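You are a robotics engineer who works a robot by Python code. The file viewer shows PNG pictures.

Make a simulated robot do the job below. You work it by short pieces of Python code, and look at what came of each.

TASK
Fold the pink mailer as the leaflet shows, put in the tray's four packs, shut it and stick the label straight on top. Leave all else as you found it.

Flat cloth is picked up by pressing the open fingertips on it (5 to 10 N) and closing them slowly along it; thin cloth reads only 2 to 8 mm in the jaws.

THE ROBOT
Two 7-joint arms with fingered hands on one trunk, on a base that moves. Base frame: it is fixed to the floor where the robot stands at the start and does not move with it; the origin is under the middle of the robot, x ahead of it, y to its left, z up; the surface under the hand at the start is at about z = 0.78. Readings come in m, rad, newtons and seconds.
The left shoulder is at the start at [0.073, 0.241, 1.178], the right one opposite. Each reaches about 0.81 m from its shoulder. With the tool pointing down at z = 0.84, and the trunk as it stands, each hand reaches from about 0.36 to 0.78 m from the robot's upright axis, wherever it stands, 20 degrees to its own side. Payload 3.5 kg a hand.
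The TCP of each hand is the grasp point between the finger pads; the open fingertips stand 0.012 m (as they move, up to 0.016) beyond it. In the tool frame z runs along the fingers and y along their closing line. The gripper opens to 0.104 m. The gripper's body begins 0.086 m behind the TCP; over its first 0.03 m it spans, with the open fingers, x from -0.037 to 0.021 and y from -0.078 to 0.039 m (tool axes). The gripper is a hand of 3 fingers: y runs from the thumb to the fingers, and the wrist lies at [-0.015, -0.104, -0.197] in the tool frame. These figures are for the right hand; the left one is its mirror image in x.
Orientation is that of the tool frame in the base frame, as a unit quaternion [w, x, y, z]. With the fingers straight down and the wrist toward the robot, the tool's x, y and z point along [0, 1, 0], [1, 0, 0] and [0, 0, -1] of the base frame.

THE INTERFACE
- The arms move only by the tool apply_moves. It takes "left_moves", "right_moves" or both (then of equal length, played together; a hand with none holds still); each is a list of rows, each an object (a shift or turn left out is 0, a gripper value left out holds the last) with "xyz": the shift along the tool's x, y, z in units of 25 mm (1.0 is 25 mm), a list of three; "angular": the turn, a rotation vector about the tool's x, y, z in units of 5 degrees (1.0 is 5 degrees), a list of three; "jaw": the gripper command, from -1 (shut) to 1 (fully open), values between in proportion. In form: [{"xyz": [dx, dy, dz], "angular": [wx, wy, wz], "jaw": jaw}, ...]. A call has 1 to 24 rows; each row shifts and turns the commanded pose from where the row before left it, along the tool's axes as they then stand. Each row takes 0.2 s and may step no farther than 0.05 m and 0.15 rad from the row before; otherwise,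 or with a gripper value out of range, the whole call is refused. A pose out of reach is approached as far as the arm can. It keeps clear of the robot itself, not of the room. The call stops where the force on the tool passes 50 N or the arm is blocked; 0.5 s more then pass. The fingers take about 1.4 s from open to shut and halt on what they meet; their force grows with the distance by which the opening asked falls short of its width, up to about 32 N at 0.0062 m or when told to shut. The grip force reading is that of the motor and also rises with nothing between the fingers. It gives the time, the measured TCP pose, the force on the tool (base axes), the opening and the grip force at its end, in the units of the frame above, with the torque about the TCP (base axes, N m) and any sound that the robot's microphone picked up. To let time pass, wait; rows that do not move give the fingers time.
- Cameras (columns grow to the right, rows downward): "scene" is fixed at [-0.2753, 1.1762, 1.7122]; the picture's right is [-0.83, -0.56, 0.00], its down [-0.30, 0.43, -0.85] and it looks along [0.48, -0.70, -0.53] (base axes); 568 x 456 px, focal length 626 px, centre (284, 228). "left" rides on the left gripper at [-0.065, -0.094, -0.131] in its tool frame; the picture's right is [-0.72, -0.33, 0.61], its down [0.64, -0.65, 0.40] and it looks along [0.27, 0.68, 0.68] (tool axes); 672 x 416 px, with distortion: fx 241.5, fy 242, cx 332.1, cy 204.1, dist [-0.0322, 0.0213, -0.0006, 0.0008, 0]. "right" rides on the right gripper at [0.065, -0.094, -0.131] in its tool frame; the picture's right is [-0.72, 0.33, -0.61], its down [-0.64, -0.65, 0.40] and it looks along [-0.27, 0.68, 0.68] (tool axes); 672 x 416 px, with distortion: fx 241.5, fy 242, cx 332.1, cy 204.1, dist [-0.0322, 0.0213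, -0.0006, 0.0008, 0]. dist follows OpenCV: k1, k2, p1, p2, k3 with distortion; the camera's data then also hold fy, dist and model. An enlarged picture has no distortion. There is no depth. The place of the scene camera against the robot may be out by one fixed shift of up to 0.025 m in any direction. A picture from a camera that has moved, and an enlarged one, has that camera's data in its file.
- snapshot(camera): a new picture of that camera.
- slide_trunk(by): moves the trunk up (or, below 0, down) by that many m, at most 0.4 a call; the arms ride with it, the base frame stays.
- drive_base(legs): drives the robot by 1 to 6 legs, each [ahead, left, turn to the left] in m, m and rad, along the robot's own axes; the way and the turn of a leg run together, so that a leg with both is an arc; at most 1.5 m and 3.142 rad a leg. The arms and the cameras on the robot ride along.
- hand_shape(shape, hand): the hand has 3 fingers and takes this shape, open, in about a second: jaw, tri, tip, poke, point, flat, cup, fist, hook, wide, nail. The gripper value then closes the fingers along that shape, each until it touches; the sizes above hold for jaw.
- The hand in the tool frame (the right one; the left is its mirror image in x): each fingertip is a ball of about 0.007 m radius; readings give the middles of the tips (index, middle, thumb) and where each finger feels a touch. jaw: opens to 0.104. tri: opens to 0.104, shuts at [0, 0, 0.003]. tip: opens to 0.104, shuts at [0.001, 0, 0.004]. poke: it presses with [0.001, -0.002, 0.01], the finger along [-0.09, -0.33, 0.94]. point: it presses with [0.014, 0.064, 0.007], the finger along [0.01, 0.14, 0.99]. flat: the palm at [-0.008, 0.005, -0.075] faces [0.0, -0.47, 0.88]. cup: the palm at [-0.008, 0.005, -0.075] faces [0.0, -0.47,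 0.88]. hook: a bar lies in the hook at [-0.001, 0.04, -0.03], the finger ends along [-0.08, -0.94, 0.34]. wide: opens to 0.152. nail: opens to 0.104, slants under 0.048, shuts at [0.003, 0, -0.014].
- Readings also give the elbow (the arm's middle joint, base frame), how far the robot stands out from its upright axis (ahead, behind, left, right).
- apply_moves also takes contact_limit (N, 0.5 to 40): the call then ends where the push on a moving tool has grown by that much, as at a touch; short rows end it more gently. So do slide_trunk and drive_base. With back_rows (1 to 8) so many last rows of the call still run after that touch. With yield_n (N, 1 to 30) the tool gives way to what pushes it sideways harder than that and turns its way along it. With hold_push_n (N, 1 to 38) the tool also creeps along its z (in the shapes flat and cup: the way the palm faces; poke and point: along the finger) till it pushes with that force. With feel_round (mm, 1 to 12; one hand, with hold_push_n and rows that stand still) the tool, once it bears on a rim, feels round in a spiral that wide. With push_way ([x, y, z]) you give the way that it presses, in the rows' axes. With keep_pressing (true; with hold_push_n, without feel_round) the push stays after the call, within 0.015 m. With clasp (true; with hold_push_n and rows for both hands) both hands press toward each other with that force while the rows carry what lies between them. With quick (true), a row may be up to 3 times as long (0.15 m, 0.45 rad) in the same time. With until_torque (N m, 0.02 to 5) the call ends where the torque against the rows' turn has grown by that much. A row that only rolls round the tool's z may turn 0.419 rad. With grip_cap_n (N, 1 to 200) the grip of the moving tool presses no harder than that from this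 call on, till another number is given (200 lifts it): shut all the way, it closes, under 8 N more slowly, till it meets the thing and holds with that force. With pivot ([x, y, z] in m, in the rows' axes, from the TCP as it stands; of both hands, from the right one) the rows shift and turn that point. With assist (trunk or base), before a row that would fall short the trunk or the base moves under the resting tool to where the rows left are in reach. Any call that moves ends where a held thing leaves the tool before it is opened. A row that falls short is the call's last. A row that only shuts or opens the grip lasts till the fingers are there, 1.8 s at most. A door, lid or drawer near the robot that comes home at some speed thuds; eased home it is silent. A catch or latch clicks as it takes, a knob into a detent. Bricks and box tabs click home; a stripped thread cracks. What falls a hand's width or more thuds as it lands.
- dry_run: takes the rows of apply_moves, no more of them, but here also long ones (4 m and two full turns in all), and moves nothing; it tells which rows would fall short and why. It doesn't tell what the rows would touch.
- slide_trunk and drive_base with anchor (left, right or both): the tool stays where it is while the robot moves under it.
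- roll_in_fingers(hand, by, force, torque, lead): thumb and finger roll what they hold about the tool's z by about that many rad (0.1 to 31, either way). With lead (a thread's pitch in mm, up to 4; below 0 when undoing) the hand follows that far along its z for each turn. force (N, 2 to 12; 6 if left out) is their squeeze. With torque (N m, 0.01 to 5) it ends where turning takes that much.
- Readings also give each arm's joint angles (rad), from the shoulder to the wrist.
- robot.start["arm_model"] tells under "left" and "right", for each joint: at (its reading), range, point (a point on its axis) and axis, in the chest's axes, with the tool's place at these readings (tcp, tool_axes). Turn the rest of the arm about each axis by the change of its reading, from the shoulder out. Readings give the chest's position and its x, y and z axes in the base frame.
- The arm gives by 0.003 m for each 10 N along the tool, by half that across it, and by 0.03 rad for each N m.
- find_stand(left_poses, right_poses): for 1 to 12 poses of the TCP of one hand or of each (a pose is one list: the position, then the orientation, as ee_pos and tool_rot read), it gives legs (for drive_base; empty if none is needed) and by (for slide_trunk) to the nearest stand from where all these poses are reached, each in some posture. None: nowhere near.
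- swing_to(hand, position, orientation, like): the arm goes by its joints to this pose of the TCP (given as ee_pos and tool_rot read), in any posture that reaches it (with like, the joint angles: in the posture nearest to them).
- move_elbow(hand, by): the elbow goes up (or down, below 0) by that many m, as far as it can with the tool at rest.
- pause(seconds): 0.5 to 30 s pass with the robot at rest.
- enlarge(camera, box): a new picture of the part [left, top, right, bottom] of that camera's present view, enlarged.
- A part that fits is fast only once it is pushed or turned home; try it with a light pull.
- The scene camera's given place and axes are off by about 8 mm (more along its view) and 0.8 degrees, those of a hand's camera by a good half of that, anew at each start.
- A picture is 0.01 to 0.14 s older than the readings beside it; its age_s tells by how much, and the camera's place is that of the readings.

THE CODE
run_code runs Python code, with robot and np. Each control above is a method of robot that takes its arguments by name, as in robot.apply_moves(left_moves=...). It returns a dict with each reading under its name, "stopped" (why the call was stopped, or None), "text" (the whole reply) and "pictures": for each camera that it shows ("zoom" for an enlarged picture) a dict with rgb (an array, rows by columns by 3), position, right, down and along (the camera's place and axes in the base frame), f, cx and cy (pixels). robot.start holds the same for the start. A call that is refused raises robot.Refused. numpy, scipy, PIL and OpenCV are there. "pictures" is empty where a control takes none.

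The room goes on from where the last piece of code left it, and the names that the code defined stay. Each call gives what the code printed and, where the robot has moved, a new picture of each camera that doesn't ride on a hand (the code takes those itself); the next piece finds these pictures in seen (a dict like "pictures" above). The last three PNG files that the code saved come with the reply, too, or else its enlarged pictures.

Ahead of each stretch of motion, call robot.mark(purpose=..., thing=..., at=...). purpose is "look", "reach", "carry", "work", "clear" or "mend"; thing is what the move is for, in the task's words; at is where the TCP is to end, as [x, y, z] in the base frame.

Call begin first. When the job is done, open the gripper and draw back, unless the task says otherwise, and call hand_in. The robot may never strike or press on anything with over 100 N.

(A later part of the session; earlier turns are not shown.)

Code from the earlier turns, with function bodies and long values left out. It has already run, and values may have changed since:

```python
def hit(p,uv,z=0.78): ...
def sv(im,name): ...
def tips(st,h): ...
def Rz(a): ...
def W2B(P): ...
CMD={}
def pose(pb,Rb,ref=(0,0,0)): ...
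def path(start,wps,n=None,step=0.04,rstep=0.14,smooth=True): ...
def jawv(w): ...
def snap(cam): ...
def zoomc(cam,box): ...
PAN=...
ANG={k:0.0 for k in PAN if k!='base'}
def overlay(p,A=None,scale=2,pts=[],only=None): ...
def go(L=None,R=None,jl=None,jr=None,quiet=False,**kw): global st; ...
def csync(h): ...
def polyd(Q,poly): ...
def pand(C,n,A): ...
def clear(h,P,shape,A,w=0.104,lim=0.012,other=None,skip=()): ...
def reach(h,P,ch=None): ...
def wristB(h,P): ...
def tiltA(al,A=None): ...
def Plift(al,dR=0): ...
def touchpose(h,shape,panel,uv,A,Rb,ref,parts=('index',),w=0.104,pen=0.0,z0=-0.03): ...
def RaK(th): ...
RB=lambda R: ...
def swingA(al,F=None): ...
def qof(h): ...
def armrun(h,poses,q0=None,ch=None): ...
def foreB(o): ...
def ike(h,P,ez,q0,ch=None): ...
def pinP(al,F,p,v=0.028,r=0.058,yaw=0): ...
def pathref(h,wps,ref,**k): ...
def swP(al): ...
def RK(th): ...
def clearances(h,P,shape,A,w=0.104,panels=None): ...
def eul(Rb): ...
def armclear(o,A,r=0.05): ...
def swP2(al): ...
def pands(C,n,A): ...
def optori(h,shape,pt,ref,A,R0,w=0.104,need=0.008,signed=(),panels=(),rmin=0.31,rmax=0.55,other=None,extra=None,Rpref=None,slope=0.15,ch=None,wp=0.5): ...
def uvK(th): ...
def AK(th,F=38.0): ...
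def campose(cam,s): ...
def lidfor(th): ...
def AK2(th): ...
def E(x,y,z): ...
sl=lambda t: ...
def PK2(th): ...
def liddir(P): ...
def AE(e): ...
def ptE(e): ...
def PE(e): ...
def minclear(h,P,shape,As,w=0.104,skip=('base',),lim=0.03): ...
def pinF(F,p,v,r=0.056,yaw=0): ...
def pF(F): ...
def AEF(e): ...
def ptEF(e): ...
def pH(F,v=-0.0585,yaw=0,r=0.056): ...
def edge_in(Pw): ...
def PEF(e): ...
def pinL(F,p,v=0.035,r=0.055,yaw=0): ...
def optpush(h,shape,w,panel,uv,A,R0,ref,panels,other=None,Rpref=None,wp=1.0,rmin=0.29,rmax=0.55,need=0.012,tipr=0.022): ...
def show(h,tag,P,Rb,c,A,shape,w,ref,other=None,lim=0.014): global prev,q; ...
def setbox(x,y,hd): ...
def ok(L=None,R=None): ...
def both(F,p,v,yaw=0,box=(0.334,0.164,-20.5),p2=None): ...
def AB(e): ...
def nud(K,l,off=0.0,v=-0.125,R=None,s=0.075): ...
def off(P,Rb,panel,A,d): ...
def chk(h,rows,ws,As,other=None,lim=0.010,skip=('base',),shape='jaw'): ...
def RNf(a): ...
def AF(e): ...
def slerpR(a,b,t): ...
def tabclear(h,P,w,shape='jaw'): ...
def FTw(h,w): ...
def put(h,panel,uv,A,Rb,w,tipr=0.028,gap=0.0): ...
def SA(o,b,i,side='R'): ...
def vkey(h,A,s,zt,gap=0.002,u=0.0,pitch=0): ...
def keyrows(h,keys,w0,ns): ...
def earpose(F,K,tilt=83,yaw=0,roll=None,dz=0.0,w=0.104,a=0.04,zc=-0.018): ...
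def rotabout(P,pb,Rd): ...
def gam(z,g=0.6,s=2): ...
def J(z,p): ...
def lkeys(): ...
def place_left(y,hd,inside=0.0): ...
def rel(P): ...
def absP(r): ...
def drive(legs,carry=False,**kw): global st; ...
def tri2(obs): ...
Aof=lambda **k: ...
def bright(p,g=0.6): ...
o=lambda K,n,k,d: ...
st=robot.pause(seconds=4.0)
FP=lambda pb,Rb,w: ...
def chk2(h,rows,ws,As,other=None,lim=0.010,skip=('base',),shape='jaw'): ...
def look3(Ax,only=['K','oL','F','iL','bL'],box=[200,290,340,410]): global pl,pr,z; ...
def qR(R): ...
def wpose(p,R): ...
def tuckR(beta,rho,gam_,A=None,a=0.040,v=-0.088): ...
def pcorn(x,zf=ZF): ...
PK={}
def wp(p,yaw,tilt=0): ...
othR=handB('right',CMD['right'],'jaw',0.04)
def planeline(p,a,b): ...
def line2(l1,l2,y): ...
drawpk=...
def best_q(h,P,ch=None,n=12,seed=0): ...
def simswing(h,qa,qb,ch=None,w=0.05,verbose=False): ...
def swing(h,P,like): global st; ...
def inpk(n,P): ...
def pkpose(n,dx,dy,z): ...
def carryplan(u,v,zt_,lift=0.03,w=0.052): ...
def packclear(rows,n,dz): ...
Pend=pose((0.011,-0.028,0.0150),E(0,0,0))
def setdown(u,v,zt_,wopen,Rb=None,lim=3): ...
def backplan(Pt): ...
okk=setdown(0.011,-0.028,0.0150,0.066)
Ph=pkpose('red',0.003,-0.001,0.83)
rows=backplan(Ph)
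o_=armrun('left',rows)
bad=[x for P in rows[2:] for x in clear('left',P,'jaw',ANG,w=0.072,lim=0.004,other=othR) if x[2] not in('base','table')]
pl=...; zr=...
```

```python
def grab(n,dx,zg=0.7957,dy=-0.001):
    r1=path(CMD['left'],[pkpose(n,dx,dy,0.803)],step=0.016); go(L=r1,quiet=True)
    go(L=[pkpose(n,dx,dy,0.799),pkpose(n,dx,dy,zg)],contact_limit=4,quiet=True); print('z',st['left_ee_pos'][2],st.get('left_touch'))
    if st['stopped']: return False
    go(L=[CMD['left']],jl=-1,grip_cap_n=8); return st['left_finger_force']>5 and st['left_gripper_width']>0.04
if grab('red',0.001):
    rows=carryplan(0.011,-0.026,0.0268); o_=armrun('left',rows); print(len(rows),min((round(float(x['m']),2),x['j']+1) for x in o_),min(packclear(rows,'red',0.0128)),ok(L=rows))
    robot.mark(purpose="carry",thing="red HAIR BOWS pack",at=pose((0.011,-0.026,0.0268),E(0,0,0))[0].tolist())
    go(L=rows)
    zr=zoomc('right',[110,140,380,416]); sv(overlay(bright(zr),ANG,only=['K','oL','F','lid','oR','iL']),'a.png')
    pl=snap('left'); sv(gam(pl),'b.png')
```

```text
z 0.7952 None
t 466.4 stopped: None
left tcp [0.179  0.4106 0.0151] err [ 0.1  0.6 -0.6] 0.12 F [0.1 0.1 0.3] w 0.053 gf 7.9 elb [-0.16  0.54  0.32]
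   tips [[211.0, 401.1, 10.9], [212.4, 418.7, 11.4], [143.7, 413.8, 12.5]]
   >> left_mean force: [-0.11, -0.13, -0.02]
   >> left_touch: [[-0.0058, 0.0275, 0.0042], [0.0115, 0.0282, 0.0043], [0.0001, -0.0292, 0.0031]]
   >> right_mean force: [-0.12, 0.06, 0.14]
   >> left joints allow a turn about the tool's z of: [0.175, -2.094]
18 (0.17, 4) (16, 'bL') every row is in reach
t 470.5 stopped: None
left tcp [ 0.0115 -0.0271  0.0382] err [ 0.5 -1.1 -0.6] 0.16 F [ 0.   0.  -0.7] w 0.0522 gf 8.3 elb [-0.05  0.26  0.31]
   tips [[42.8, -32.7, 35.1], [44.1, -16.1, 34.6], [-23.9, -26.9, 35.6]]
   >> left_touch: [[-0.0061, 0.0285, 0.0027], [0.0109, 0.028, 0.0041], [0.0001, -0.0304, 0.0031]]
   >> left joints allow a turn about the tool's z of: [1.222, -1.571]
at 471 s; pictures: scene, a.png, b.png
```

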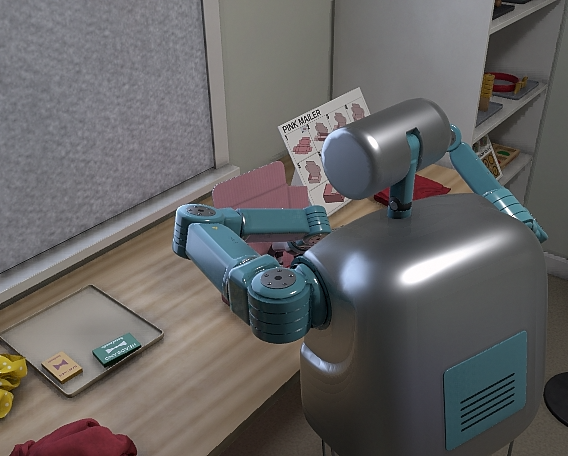

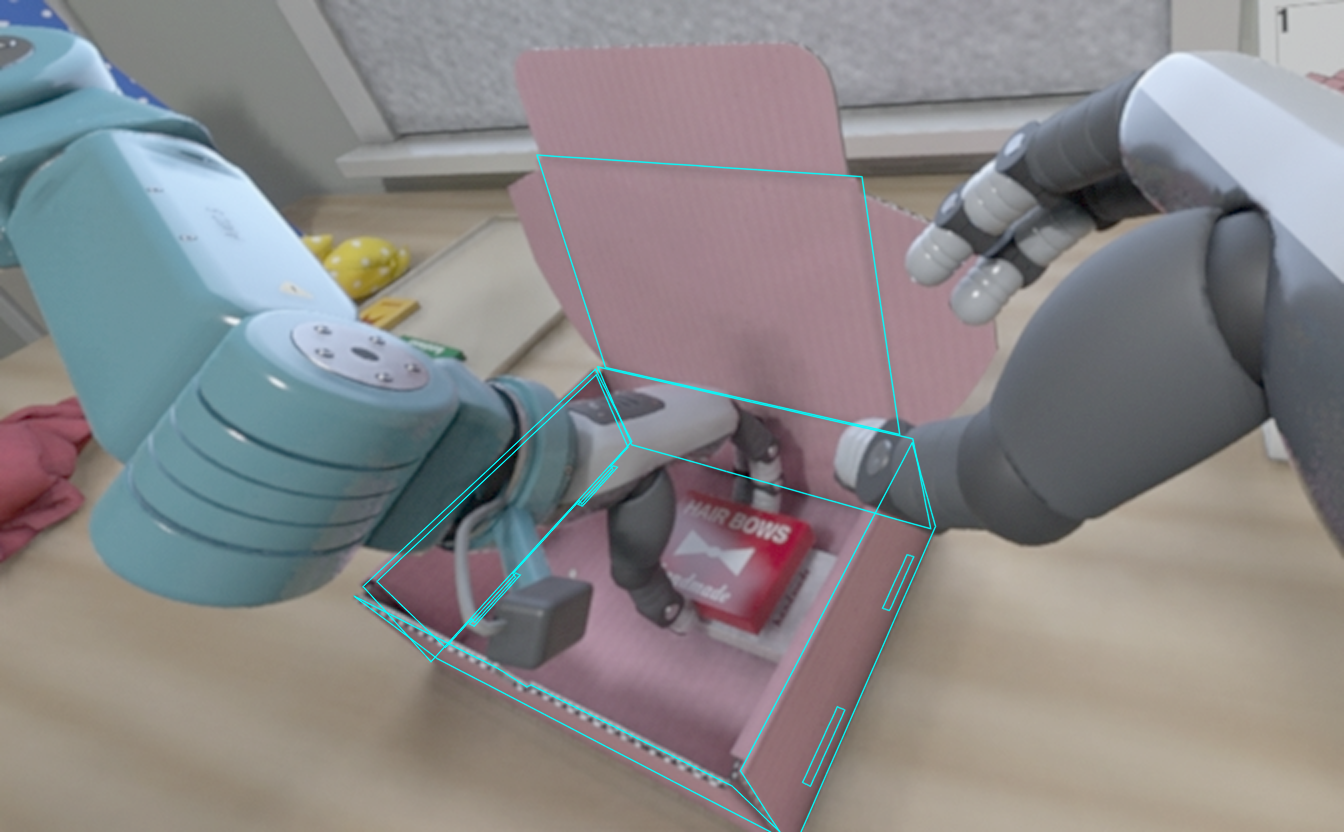

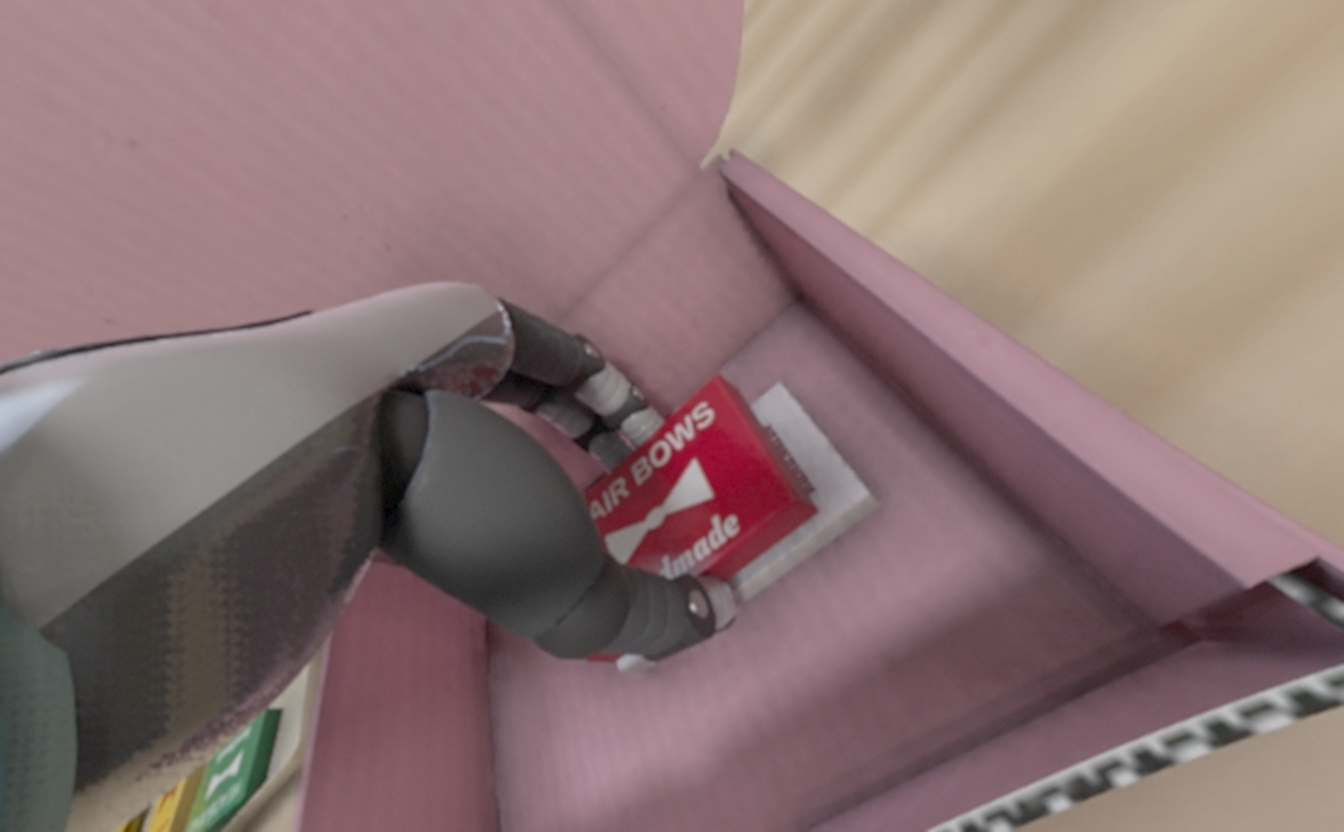

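```python
okk=setdown(0.011,-0.026,0.0262,0.066)
zt=zoomc('scene',[30,315,170,411]); sv(drawpk(zt,['green','yellow']),'a.png')
zr=zoomc('right',[200,270,330,400]); sv(gam(zr),'b.png')
```

```text
t 472.3 stopped: stopped in row 2 (left hand): the force on the tool changed by as much as was asked; the commanded pose now lies on the row's line, as far along as the tool got
left tcp [ 0.011  -0.0246  0.0272] err [-0.   1.4  1.5] 0.16 F [ 0.2 -0.7  1. ] w 0.0522 gf 7.6 elb [-0.05  0.25  0.3 ]
   tips [[42.3, -30.2, 24.1], [43.6, -13.6, 23.6], [-24.4, -24.4, 24.6]]
   >> left_touch: [[-0.0057, 0.0286, 0.0035], [0.0112, 0.0284, 0.0039], [-0.0005, -0.0304, 0.0027]]
   >> left joints allow a turn about the tool's z of: [1.222, -1.571]
   >> stopped in row 2 (left hand): the force on the tool changed by as much as was asked; the commanded pose now lies on the row's line, as far along as the tool got
open 0.0638 None None []
at 473 s; pictures: scene, a.png, b.png
```

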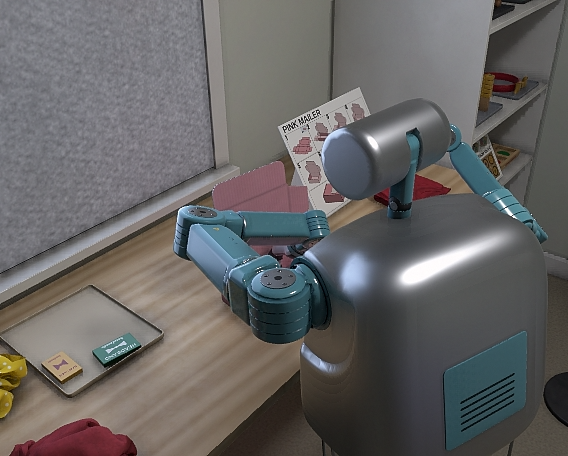

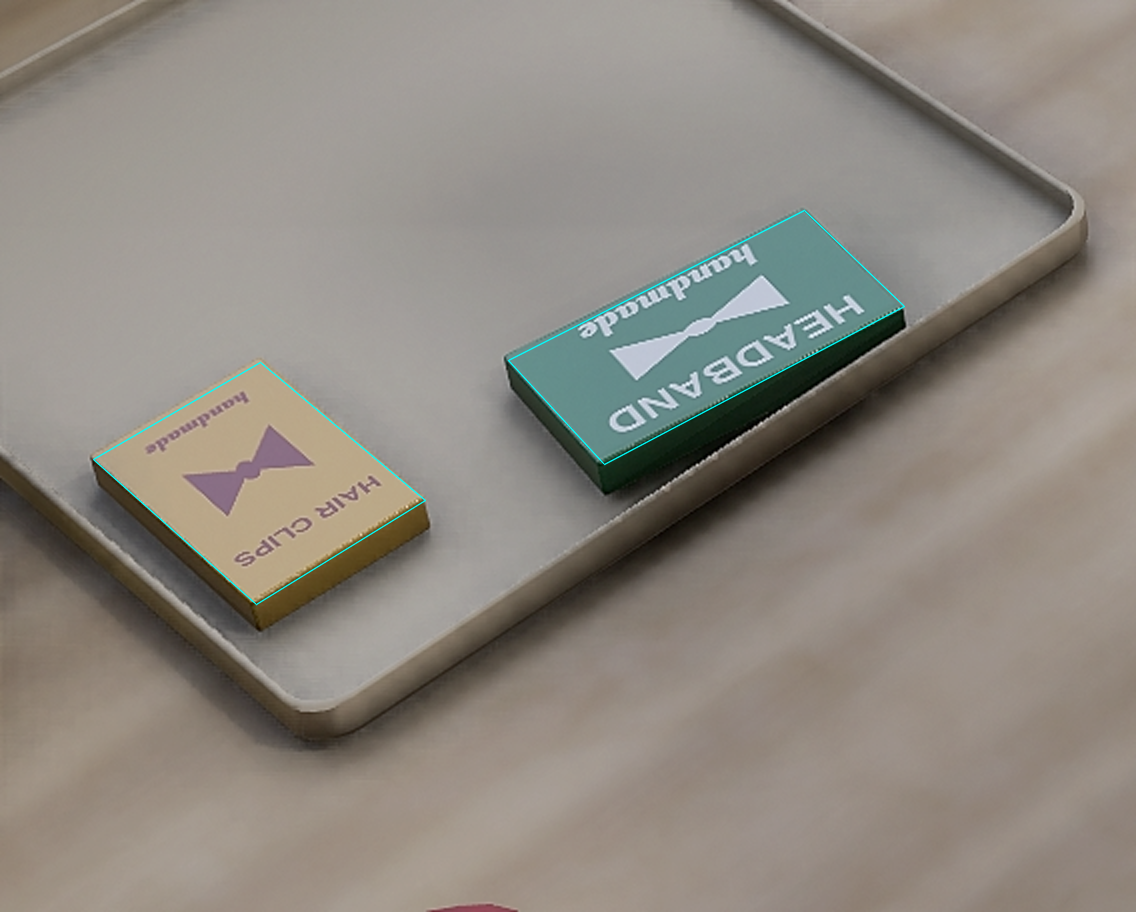

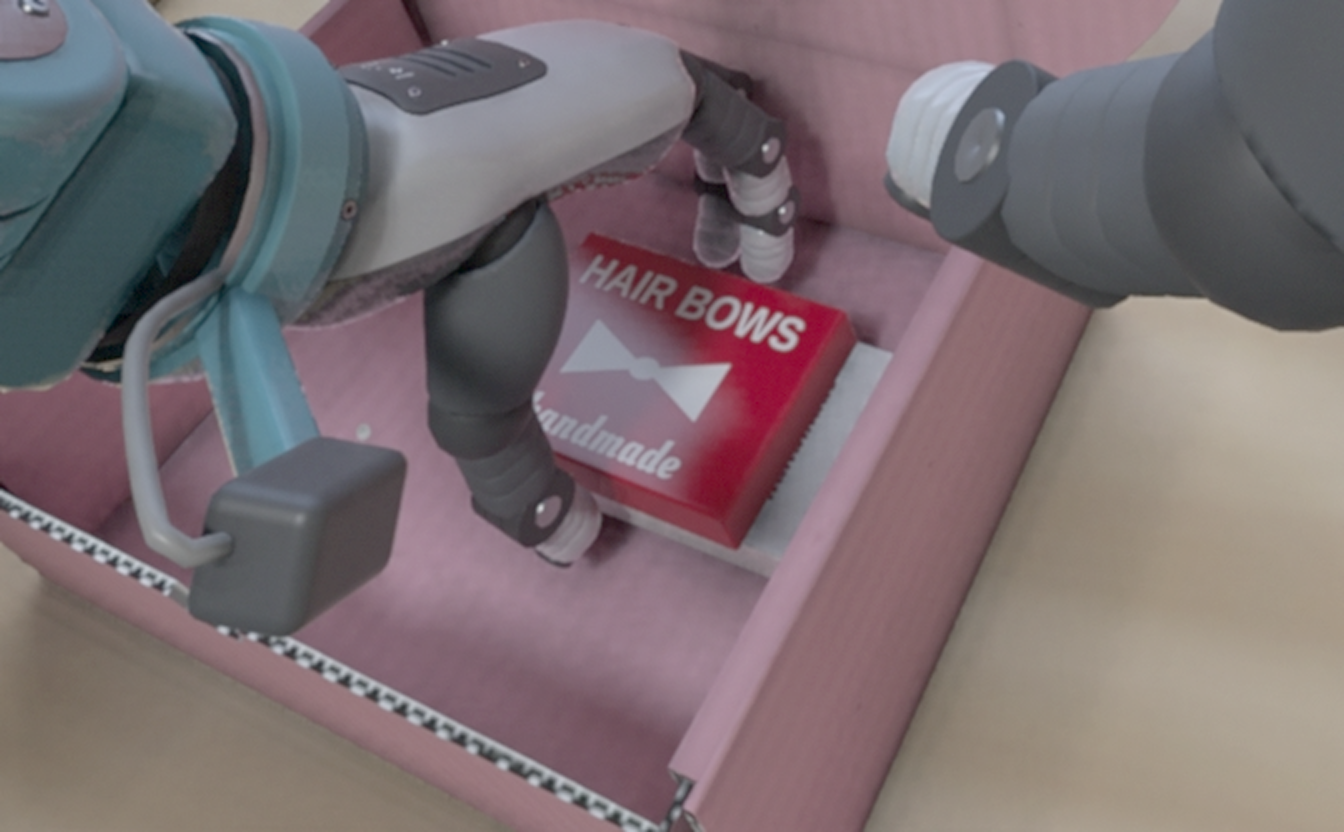

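```python
PK['green'][0]+=0.001; PK['yellow'][0]+=0.001
for zz in(0.792,0.794): print([inpk('green',hit(zt,np.array(p)/2,zz)).tolist() for p in((690,468),(800,395))])
Ph=pkpose('green',0.0115,0.0,0.815)
rows=backplan(Ph); o_=armrun('left',rows); print(len(rows),min((round(float(x['m']),2),x['j']+1) for x in o_))
bad=[x for P in rows[2:] for x in clear('left',P,'jaw',ANG,w=0.072,lim=0.004,other=othR) if x[2] not in('base','table')]; print(bad,ok(L=rows))
print(np.round([r[0] for r in rows[-4:]],3))
if okk and not bad:
    robot.mark(purpose="reach",thing="green HEADBAND pack",at=pkpose('green',0.02,0,0.7955)[0].tolist())
    go(L=rows,jl=[jawv(0.066)]*5+[jawv(0.072)]); print([inpk('green',t).tolist() for t in tips(st,'left')])
    pl=snap('left'); sv(drawpk(pl,['green','yellow']),'a.png')
    zl=zoomc('left',[290,190,470,370]); sv(drawpk(zl,['green']),'b.png')
```

```text
[[-0.0421, 0.0277, 0.792], [-0.0372, -0.0074, 0.792]]
[[-0.0442, 0.0285, 0.794], [-0.0393, -0.0065, 0.794]]
14 (0.16, 4)
[] every row is in reach
[[0.549 0.456 0.87 ]
 [0.57  0.483 0.852]
 [0.59  0.511 0.833]
 [0.611 0.539 0.815]]
t 476.7 stopped: None
left tcp [0.0986 0.4026 0.0375] err [-2.5 -0.8  2.5] 0.12 F [ 0.1 -0.8  0. ] w 0.0696 gf 0.1 elb [-0.21  0.58  0.33]
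   tips [[140.8, 397.2, 33.3], [141.7, 413.6, 32.9], [55.0, 402.9, 34.5]]
   >> left joints allow a turn about the tool's z of: [0.524, -2.443]
[[0.0513, -0.0061, 0.8133], [0.0521, 0.0103, 0.8129], [-0.0346, -0.0005, 0.8145]]
at 477 s; pictures: scene, a.png, b.png
```

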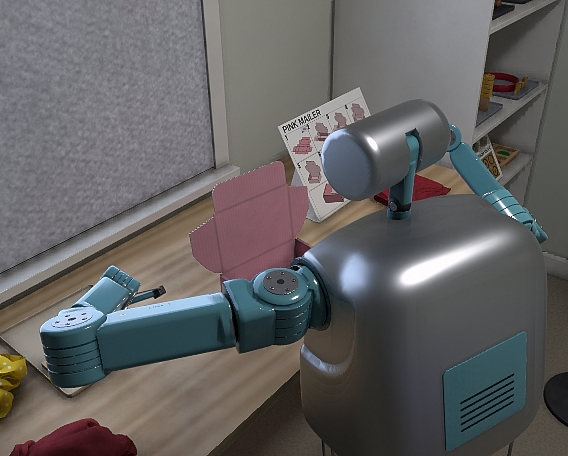

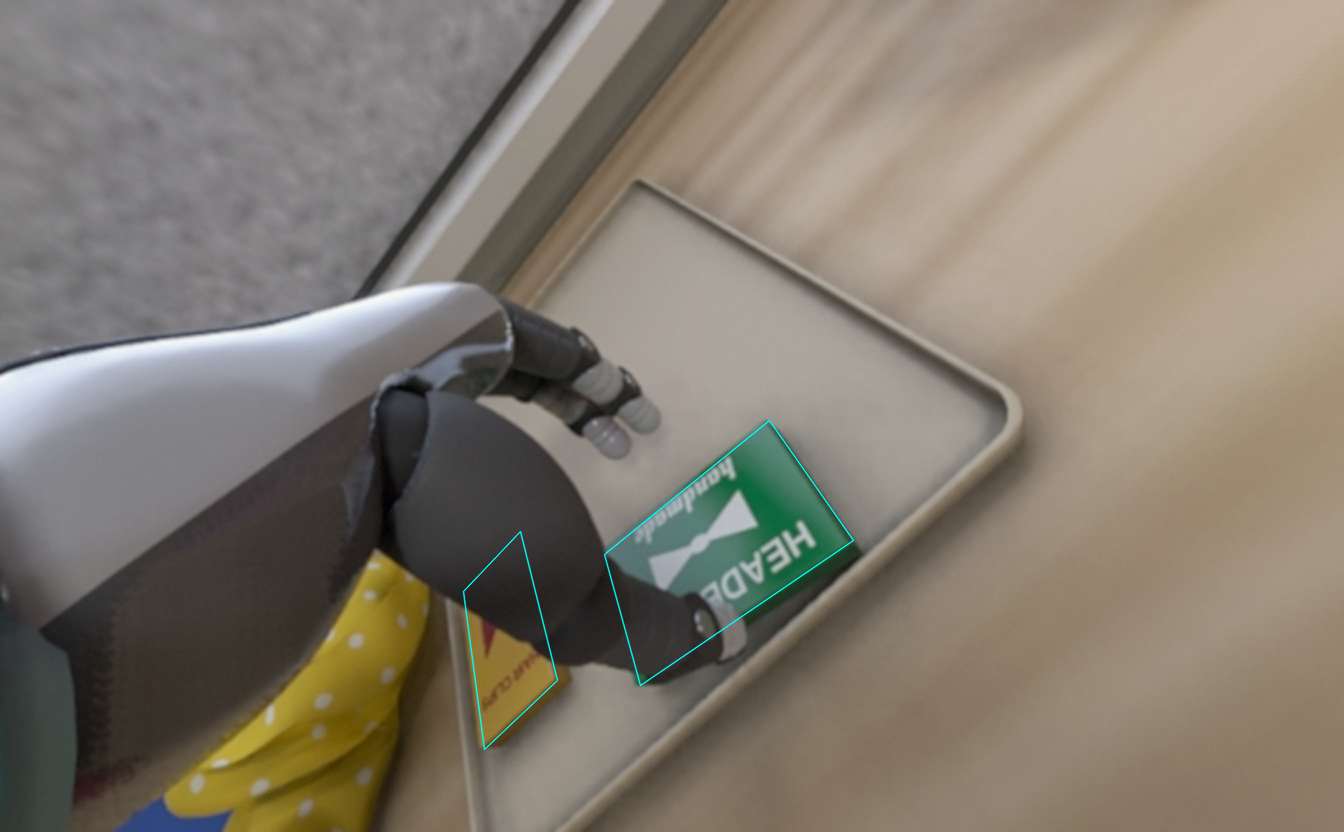

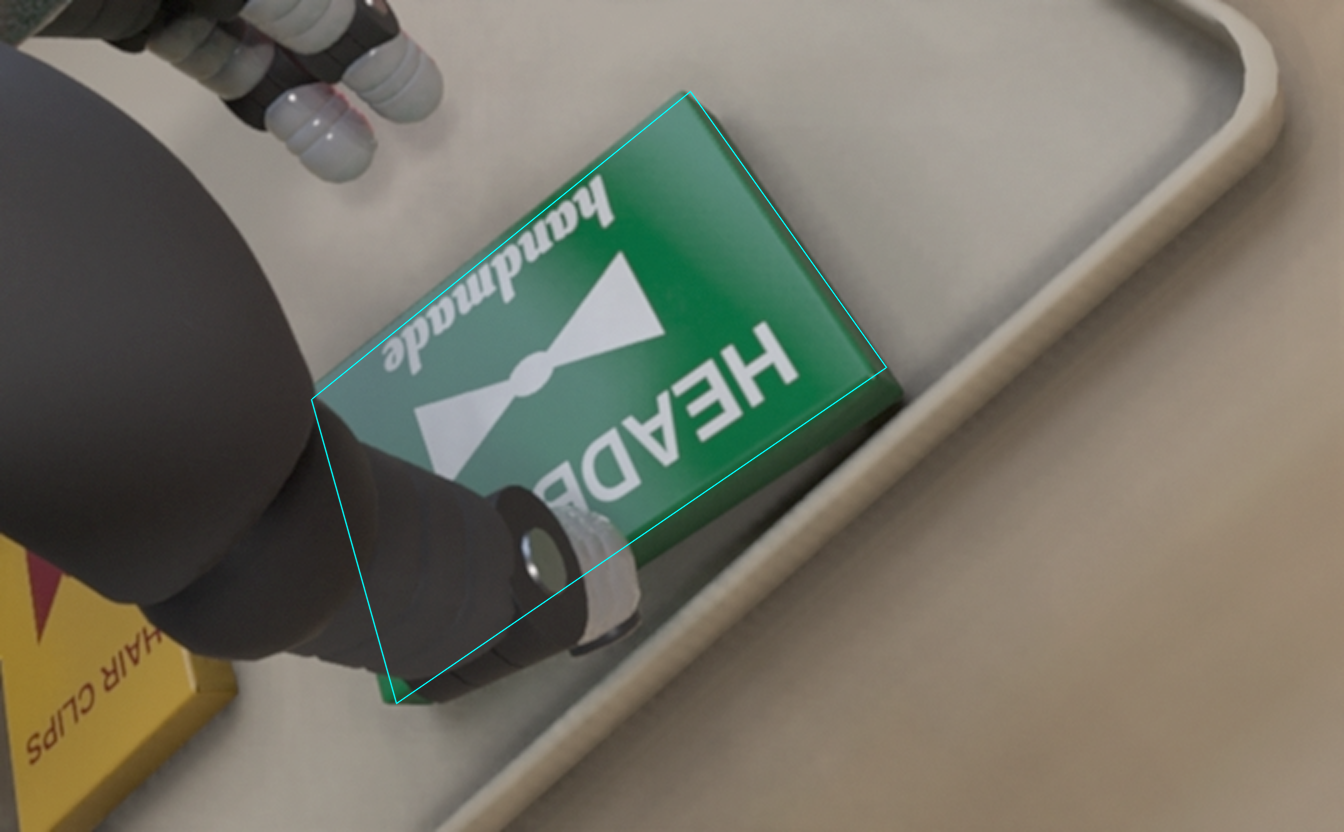

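```python
go(L=[pkpose('green',0.0115,0.001,0.806)],quiet=True)
rows=[pkpose('green',0.012,0.001,0.8025),pkpose('green',0.0155,0.001,0.7998),pkpose('green',0.0195,0.001,0.7972),pkpose('green',0.0225,0.001,0.7955)]
go(L=rows,contact_limit=5); print([inpk('green',t).tolist() for t in tips(st,'left')])
if not st['stopped']:
    go(L=[CMD['left']],jl=-1,grip_cap_n=8)
zl=zoomc('left',[290,190,470,370]); sv(gam(zl),'b.png')
```

```text
t 478.5 stopped: None
left tcp [0.1109 0.4053 0.0151] err [-1.2  0.9 -0.4] 0.04 F [-0.  -0.2  2.1] w 0.07 gf 0.1 elb [-0.2   0.57  0.32]
   tips [[153.2, 399.9, 10.9], [154.0, 416.3, 10.6], [67.5, 404.9, 12.3]]
   >> left_touch: [-, [0.0086, 0.0427, 0.0122], -]
   >> left joints allow a turn about the tool's z of: [0.349, -2.618]
[[0.0636, -0.0034, 0.7909], [0.0644, 0.013, 0.7906], [-0.0221, 0.0016, 0.7923]]
t 479.9 stopped: None
left tcp [0.1109 0.4053 0.0149] err [-1.2  0.9 -0.6] 0.04 F [-0.3  0.7  1.3] w 0.052 gf 8.8 elb [-0.2   0.57  0.32]
   tips [[141.6, 399.4, 10.7], [143.4, 415.8, 12.4], [75.6, 405.5, 11.4]]
   >> left_mean force: [-0.05, 0.15, 1.06]
   >> left_touch: [[-0.0065, 0.0281, 0.0053], [0.0119, 0.0262, 0.0034], [0.0006, -0.0296, 0.0032]]
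   >> right_mean force: [0.06, 0.03, -0.13]
   >> left joints allow a turn about the tool's z of: [0.349, -2.618]
at 480 s; pictures: scene, b.png
```

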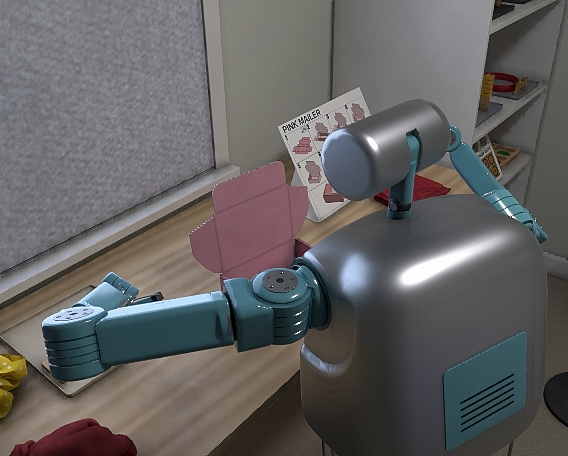

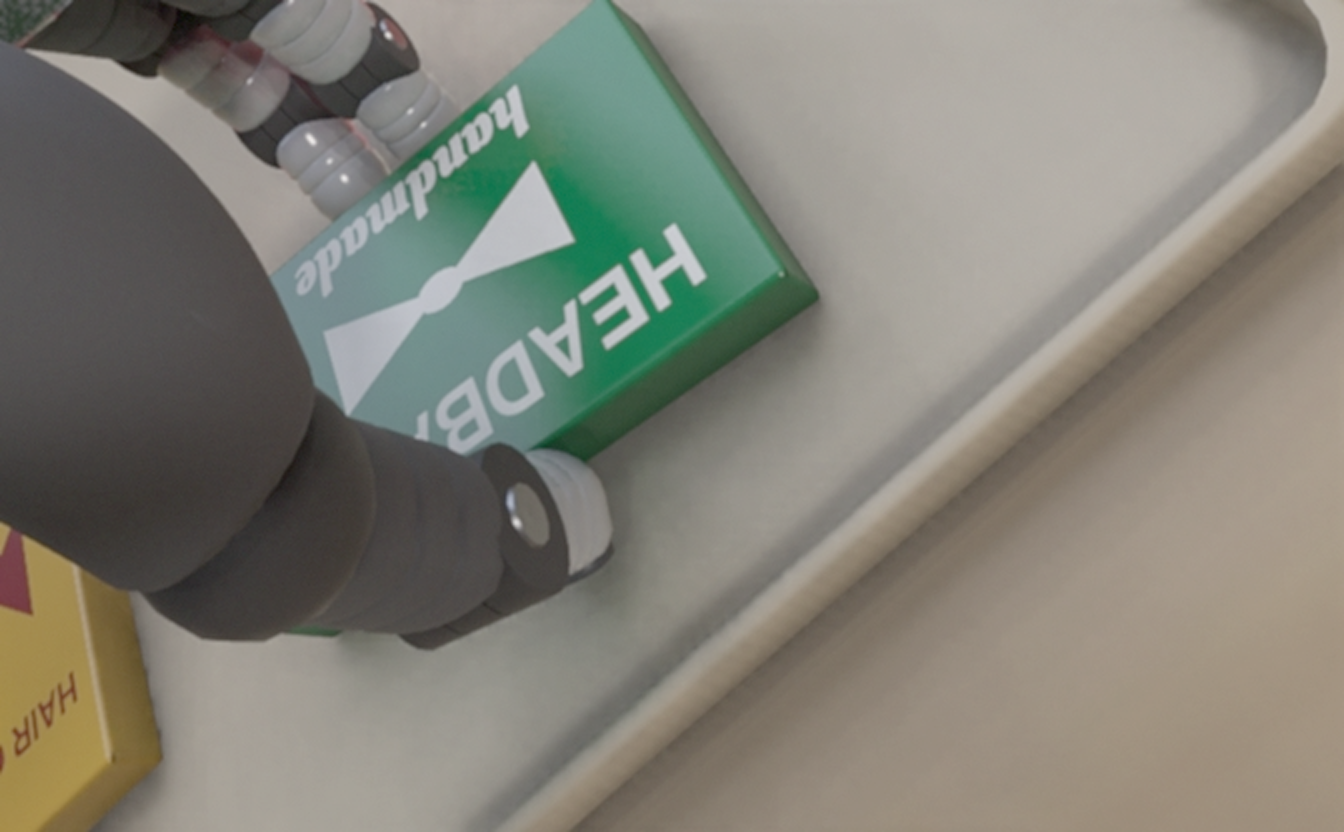

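```python
rows=carryplan(0.011,-0.026,0.0405); o_=armrun('left',rows); print(len(rows),min((round(float(x['m']),2),x['j']+1) for x in o_),min(packclear(rows,'green',0.0125)),ok(L=rows))
robot.mark(purpose="carry",thing="green HEADBAND pack",at=pose((0.011,-0.026,0.040),E(0,0,0))[0].tolist())
go(L=rows,quiet=True); print(st['left_gripper_width'],st['left_finger_force'])
if not st['stopped'] and st['left_finger_force']>5:
    okk=setdown(0.011,-0.026,0.0398,0.066)
zt=zoomc('scene',[30,315,170,411]); sv(drawpk(zt,['yellow']),'a.png')
zr=zoomc('right',[200,270,330,400]); sv(gam(zr),'b.png')
```

```text
16 (0.17, 4) (16, 'bL') every row is in reach
0.0498 8.6
t 485.5 stopped: stopped in row 2 (left hand): the force on the tool changed by as much as was asked; the commanded pose now lies on the row's line, as far along as the tool got
left tcp [ 0.0095 -0.0255  0.0409] err [-1.5  0.5  1.6] 0.27 F [ 0.  -0.2  0.8] w 0.0497 gf 7.9 elb [-0.04  0.26  0.31]
   tips [[40.3, -31.2, 36.8], [41.6, -15.0, 36.7], [-24.0, -25.4, 37.8]]
   >> left_touch: [[-0.0057, 0.0264, 0.0039], [0.0116, 0.0255, 0.0029], [0.0003, -0.0276, 0.0023]]
   >> left joints allow a turn about the tool's z of: [1.222, -1.571]
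   >> stopped in row 2 (left hand): the force on the tool changed by as much as was asked; the commanded pose now lies on the row's line, as far along as the tool got
open 0.0647 None None []
at 487 s; pictures: scene, a.png, b.png
```

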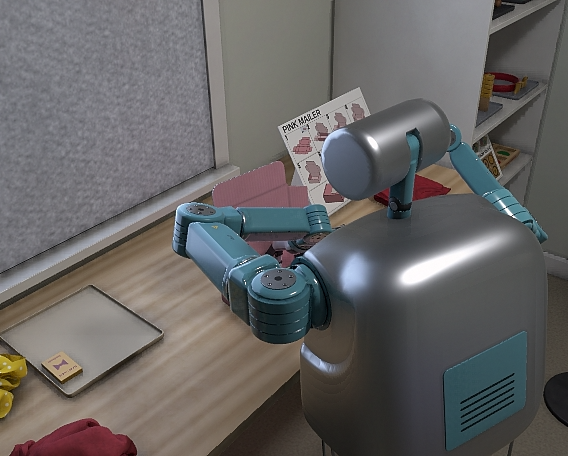

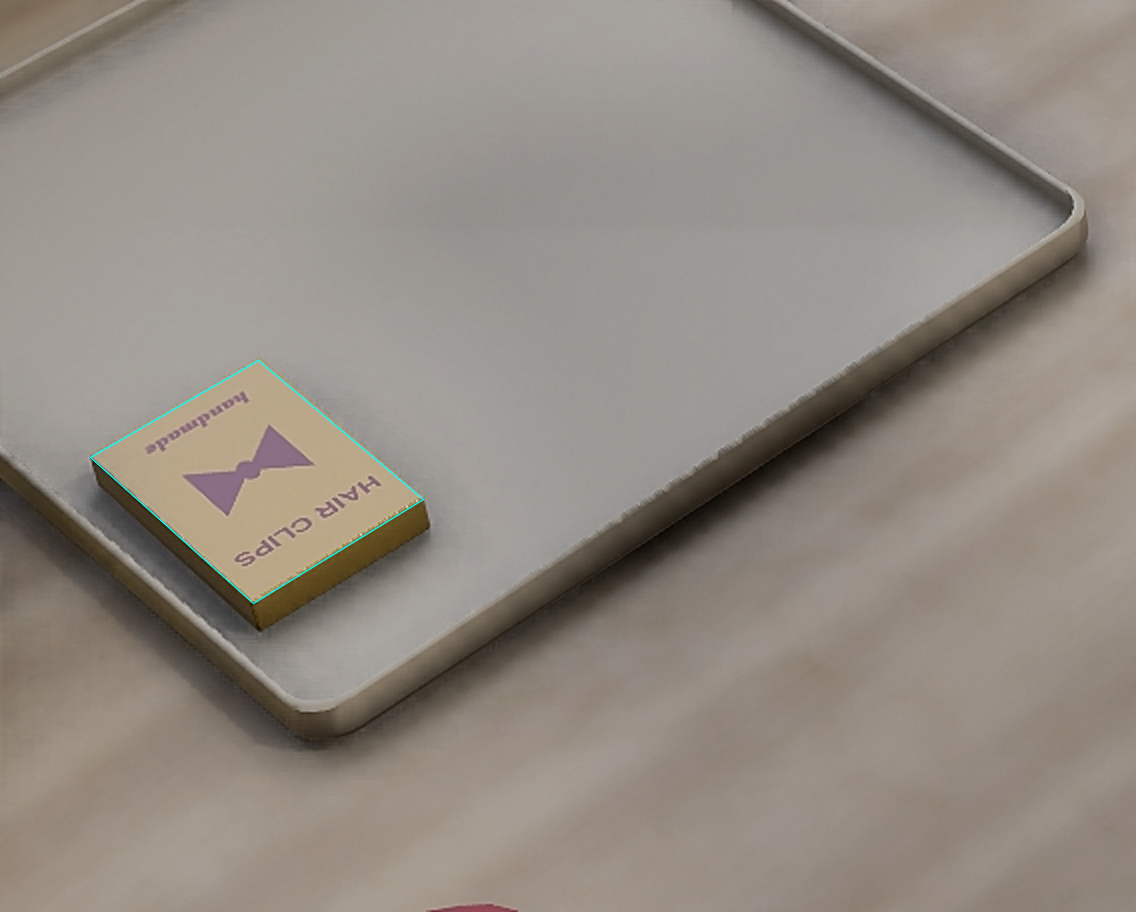

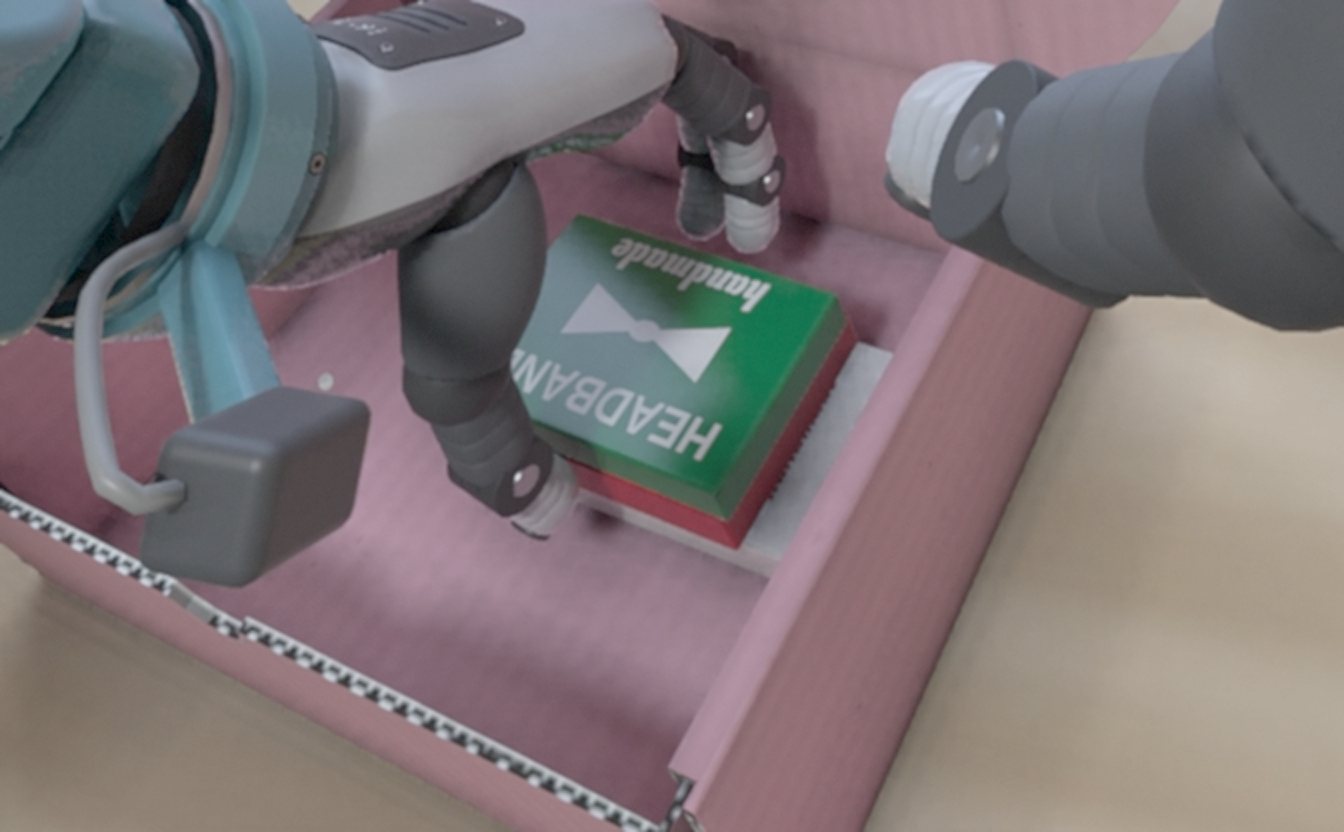

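```python
def pkpose(n,dx,dy,z,tilt=0): 
    x=PK[n]; return wp(np.r_[x[0],x[1],z]+Rz(x[2])@np.array([dx,dy,0]),x[2],tilt)
Ph=pkpose('yellow',0.0,-0.001,0.822,-0.7)
rows=backplan(Ph); o_=armrun('left',rows); print(len(rows),min((round(float(x['m']),2),x['j']+1) for x in o_))
ws=[0.066]*8+[0.075,0.085,0.095]
bad=[x for P,w in zip(rows[1:],ws[1:]+[0.095]*20) for x in clear('left',P,'jaw',ANG,w=w,lim=0.004,other=othR) if x[2] not in('base','table')]; print(bad,ok(L=rows))
if okk and not bad:
    robot.mark(purpose="reach",thing="yellow HAIR CLIPS pack",at=pkpose('yellow',0,0,0.795)[0].tolist())
    go(L=rows,jl=[jawv(w) for w in ws]); print([inpk('yellow',t).tolist() for t in tips(st,'left')])
    pl=snap('left'); sv(drawpk(pl,['yellow']),'a.png')
```

```text
17 (0.16, 4)
[] every row is in reach
t 490.5 stopped: None
left tcp [0.1194 0.5162 0.0414] err [-0.8  0.6 -0.6] 0.13 F [ 0.6 -0.2 -0.3] w 0.0943 gf 0.1 elb [-0.24  0.59  0.32]
   tips [[174.1, 517.0, 36.9], [172.5, 532.9, 36.4], [63.6, 509.3, 38.7]]
   >> left joints allow a turn about the tool's z of: [1.571, -2.443]
[[0.0537, -0.0056, 0.8169], [0.0539, 0.0104, 0.8164], [-0.057, -0.001, 0.8187]]
at 491 s; pictures: scene, a.png
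```

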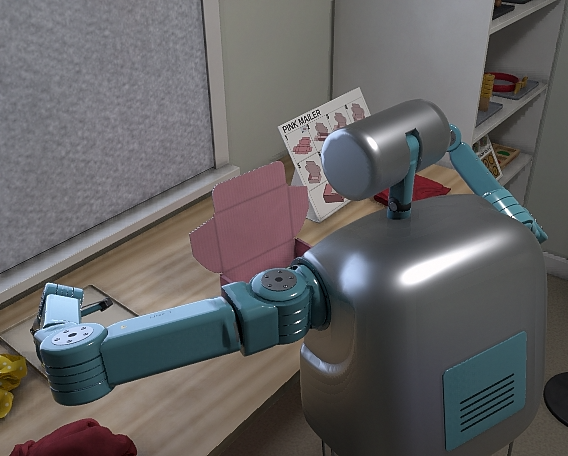

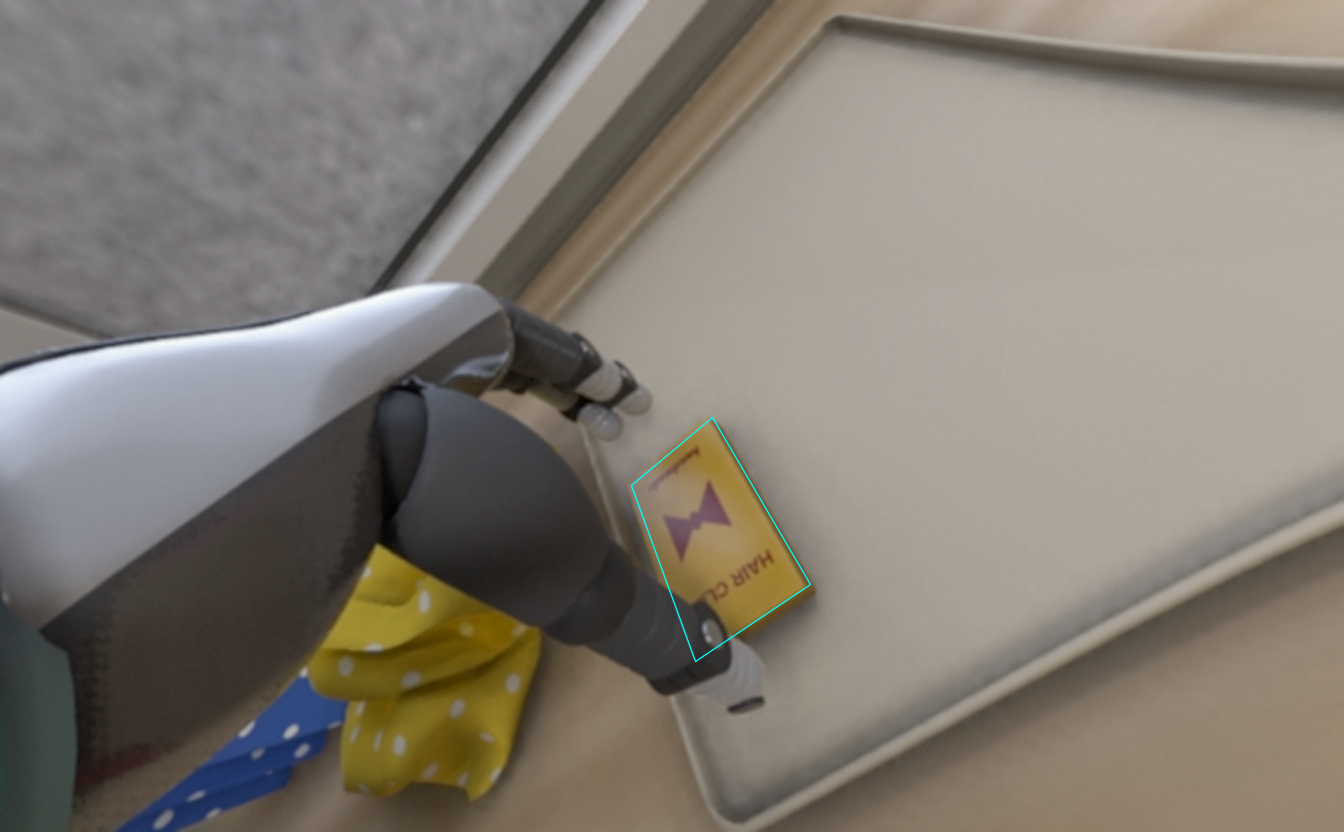

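```python
r1=path(CMD['left'],[pkpose('yellow',0.001,-0.001,0.802,0.7)],step=0.012); go(L=r1,quiet=True)
go(L=[pkpose('yellow',0.001,-0.001,0.798,0.7),pkpose('yellow',0.001,-0.001,0.7945,0.7)],contact_limit=4)
print([inpk('yellow',t).tolist() for t in tips(st,'left')])
go(L=[CMD['left']],jl=-1,grip_cap_n=8); print([inpk('yellow',t).tolist() for t in tips(st,'left')])
zl=zoomc('left',[280,170,460,370]); sv(gam(zl),'b.png')
rows=carryplan(0.003,0.060,0.015); o_=armrun('left',rows); print(len(rows),min((round(float(x['m']),2),x['j']+1) for x in o_),min(packclear(rows,'yellow',0.0125)),ok(L=rows))
chk2('left',rows[7:]+[pose((0.003,0.06,0.015),E(0,0,0))],[0.088]*30,[ANG],other=othR,lim=0.012)
```

```text
t 492.1 stopped: None
left tcp [0.121  0.5163 0.0149] err [-0.2  0.6  0.4] 0.28 F [0.1 0.1 2.7] w 0.0942 gf 0.1 elb [-0.24  0.59  0.32]
   tips [[175.8, 517.2, 11.6], [172.6, 533.5, 11.2], [65.3, 509.3, 11.0]]
   >> left_touch: [-, [0.0094, 0.0563, 0.0119], -]
   >> left joints allow a turn about the tool's z of: [0.175, -2.443]
[[0.0554, -0.0055, 0.7916], [0.054, 0.011, 0.7912], [-0.0553, -0.0012, 0.791]]
t 492.9 stopped: None
left tcp [0.1217 0.5142 0.0154] err [ 0.4 -1.5  0.9] 0.32 F [0.5 0.  3.3] w 0.0783 gf 0.0 elb [-0.24  0.59  0.32]
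   tips [[166.5, 513.5, 11.5], [168.0, 531.3, 13.3], [74.3, 509.2, 12.0]]
   >> left_mean force: [0.02, 0.45, 2.52]
   >> left_touch: [[-0.0061, 0.0388, 0.0036], [0.0097, 0.0485, 0.0124], [-0.003, -0.049, 0.0077]]
   >> right_mean force: [-0.06, 0.23, 0.33]
   >> left joints allow a turn about the tool's z of: [0.175, -2.443]
[[0.0457, -0.0082, 0.7915], [0.0491, 0.0093, 0.7933], [-0.0464, -0.0023, 0.792]]
17 (0.17, 4) (14, 'bL') every row is in reach
0 [0.06  0.28  0.105] [ -0.   0. -14.] 0.088 0.308 tab (94, 'middle') []
1 [0.044 0.244 0.106] [ -0.   0. -14.] 0.088 0.293 tab (95, 'middle') []
2 [0.028 0.208 0.107] [ -0.   0. -14.] 0.088 0.282 tab (96, 'middle') []
3 [0.014 0.172 0.108] [ -0.   0. -13.] 0.088 0.279 tab (97, 'middle') []
4 [0.01  0.133 0.106] [ -0.   0. -11.] 0.088 0.292 tab (95, 'middle') []
5 [0.005 0.095 0.102] [-0.  0. -7.] 0.088 0.311 tab (91, 'middle') []
6 [0.001 0.06  0.085] [-0.  0. -0.] 0.088 0.339 tab (74, 'middle') []
7 [0.002 0.06  0.066] [-0.  0.  0.] 0.088 0.342 tab (55, 'middle') []
8 [0.002 0.06  0.046] [-0.  0.  0.] 0.088 0.347 tab (35, 'middle') [(12, 'middle', 'K')]
9 [0.003 0.06  0.027] [-0.  0.  0.] 0.088 0.353 tab (16, 'middle') [(10, 'middle', 'K')]
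10 [0.003 0.06  0.015] [-0.  0.  0.] 0.088 0.357 tab (4, 'middle') [(9, 'middle', 'K')]
at 493 s; pictures: scene, b.png
```

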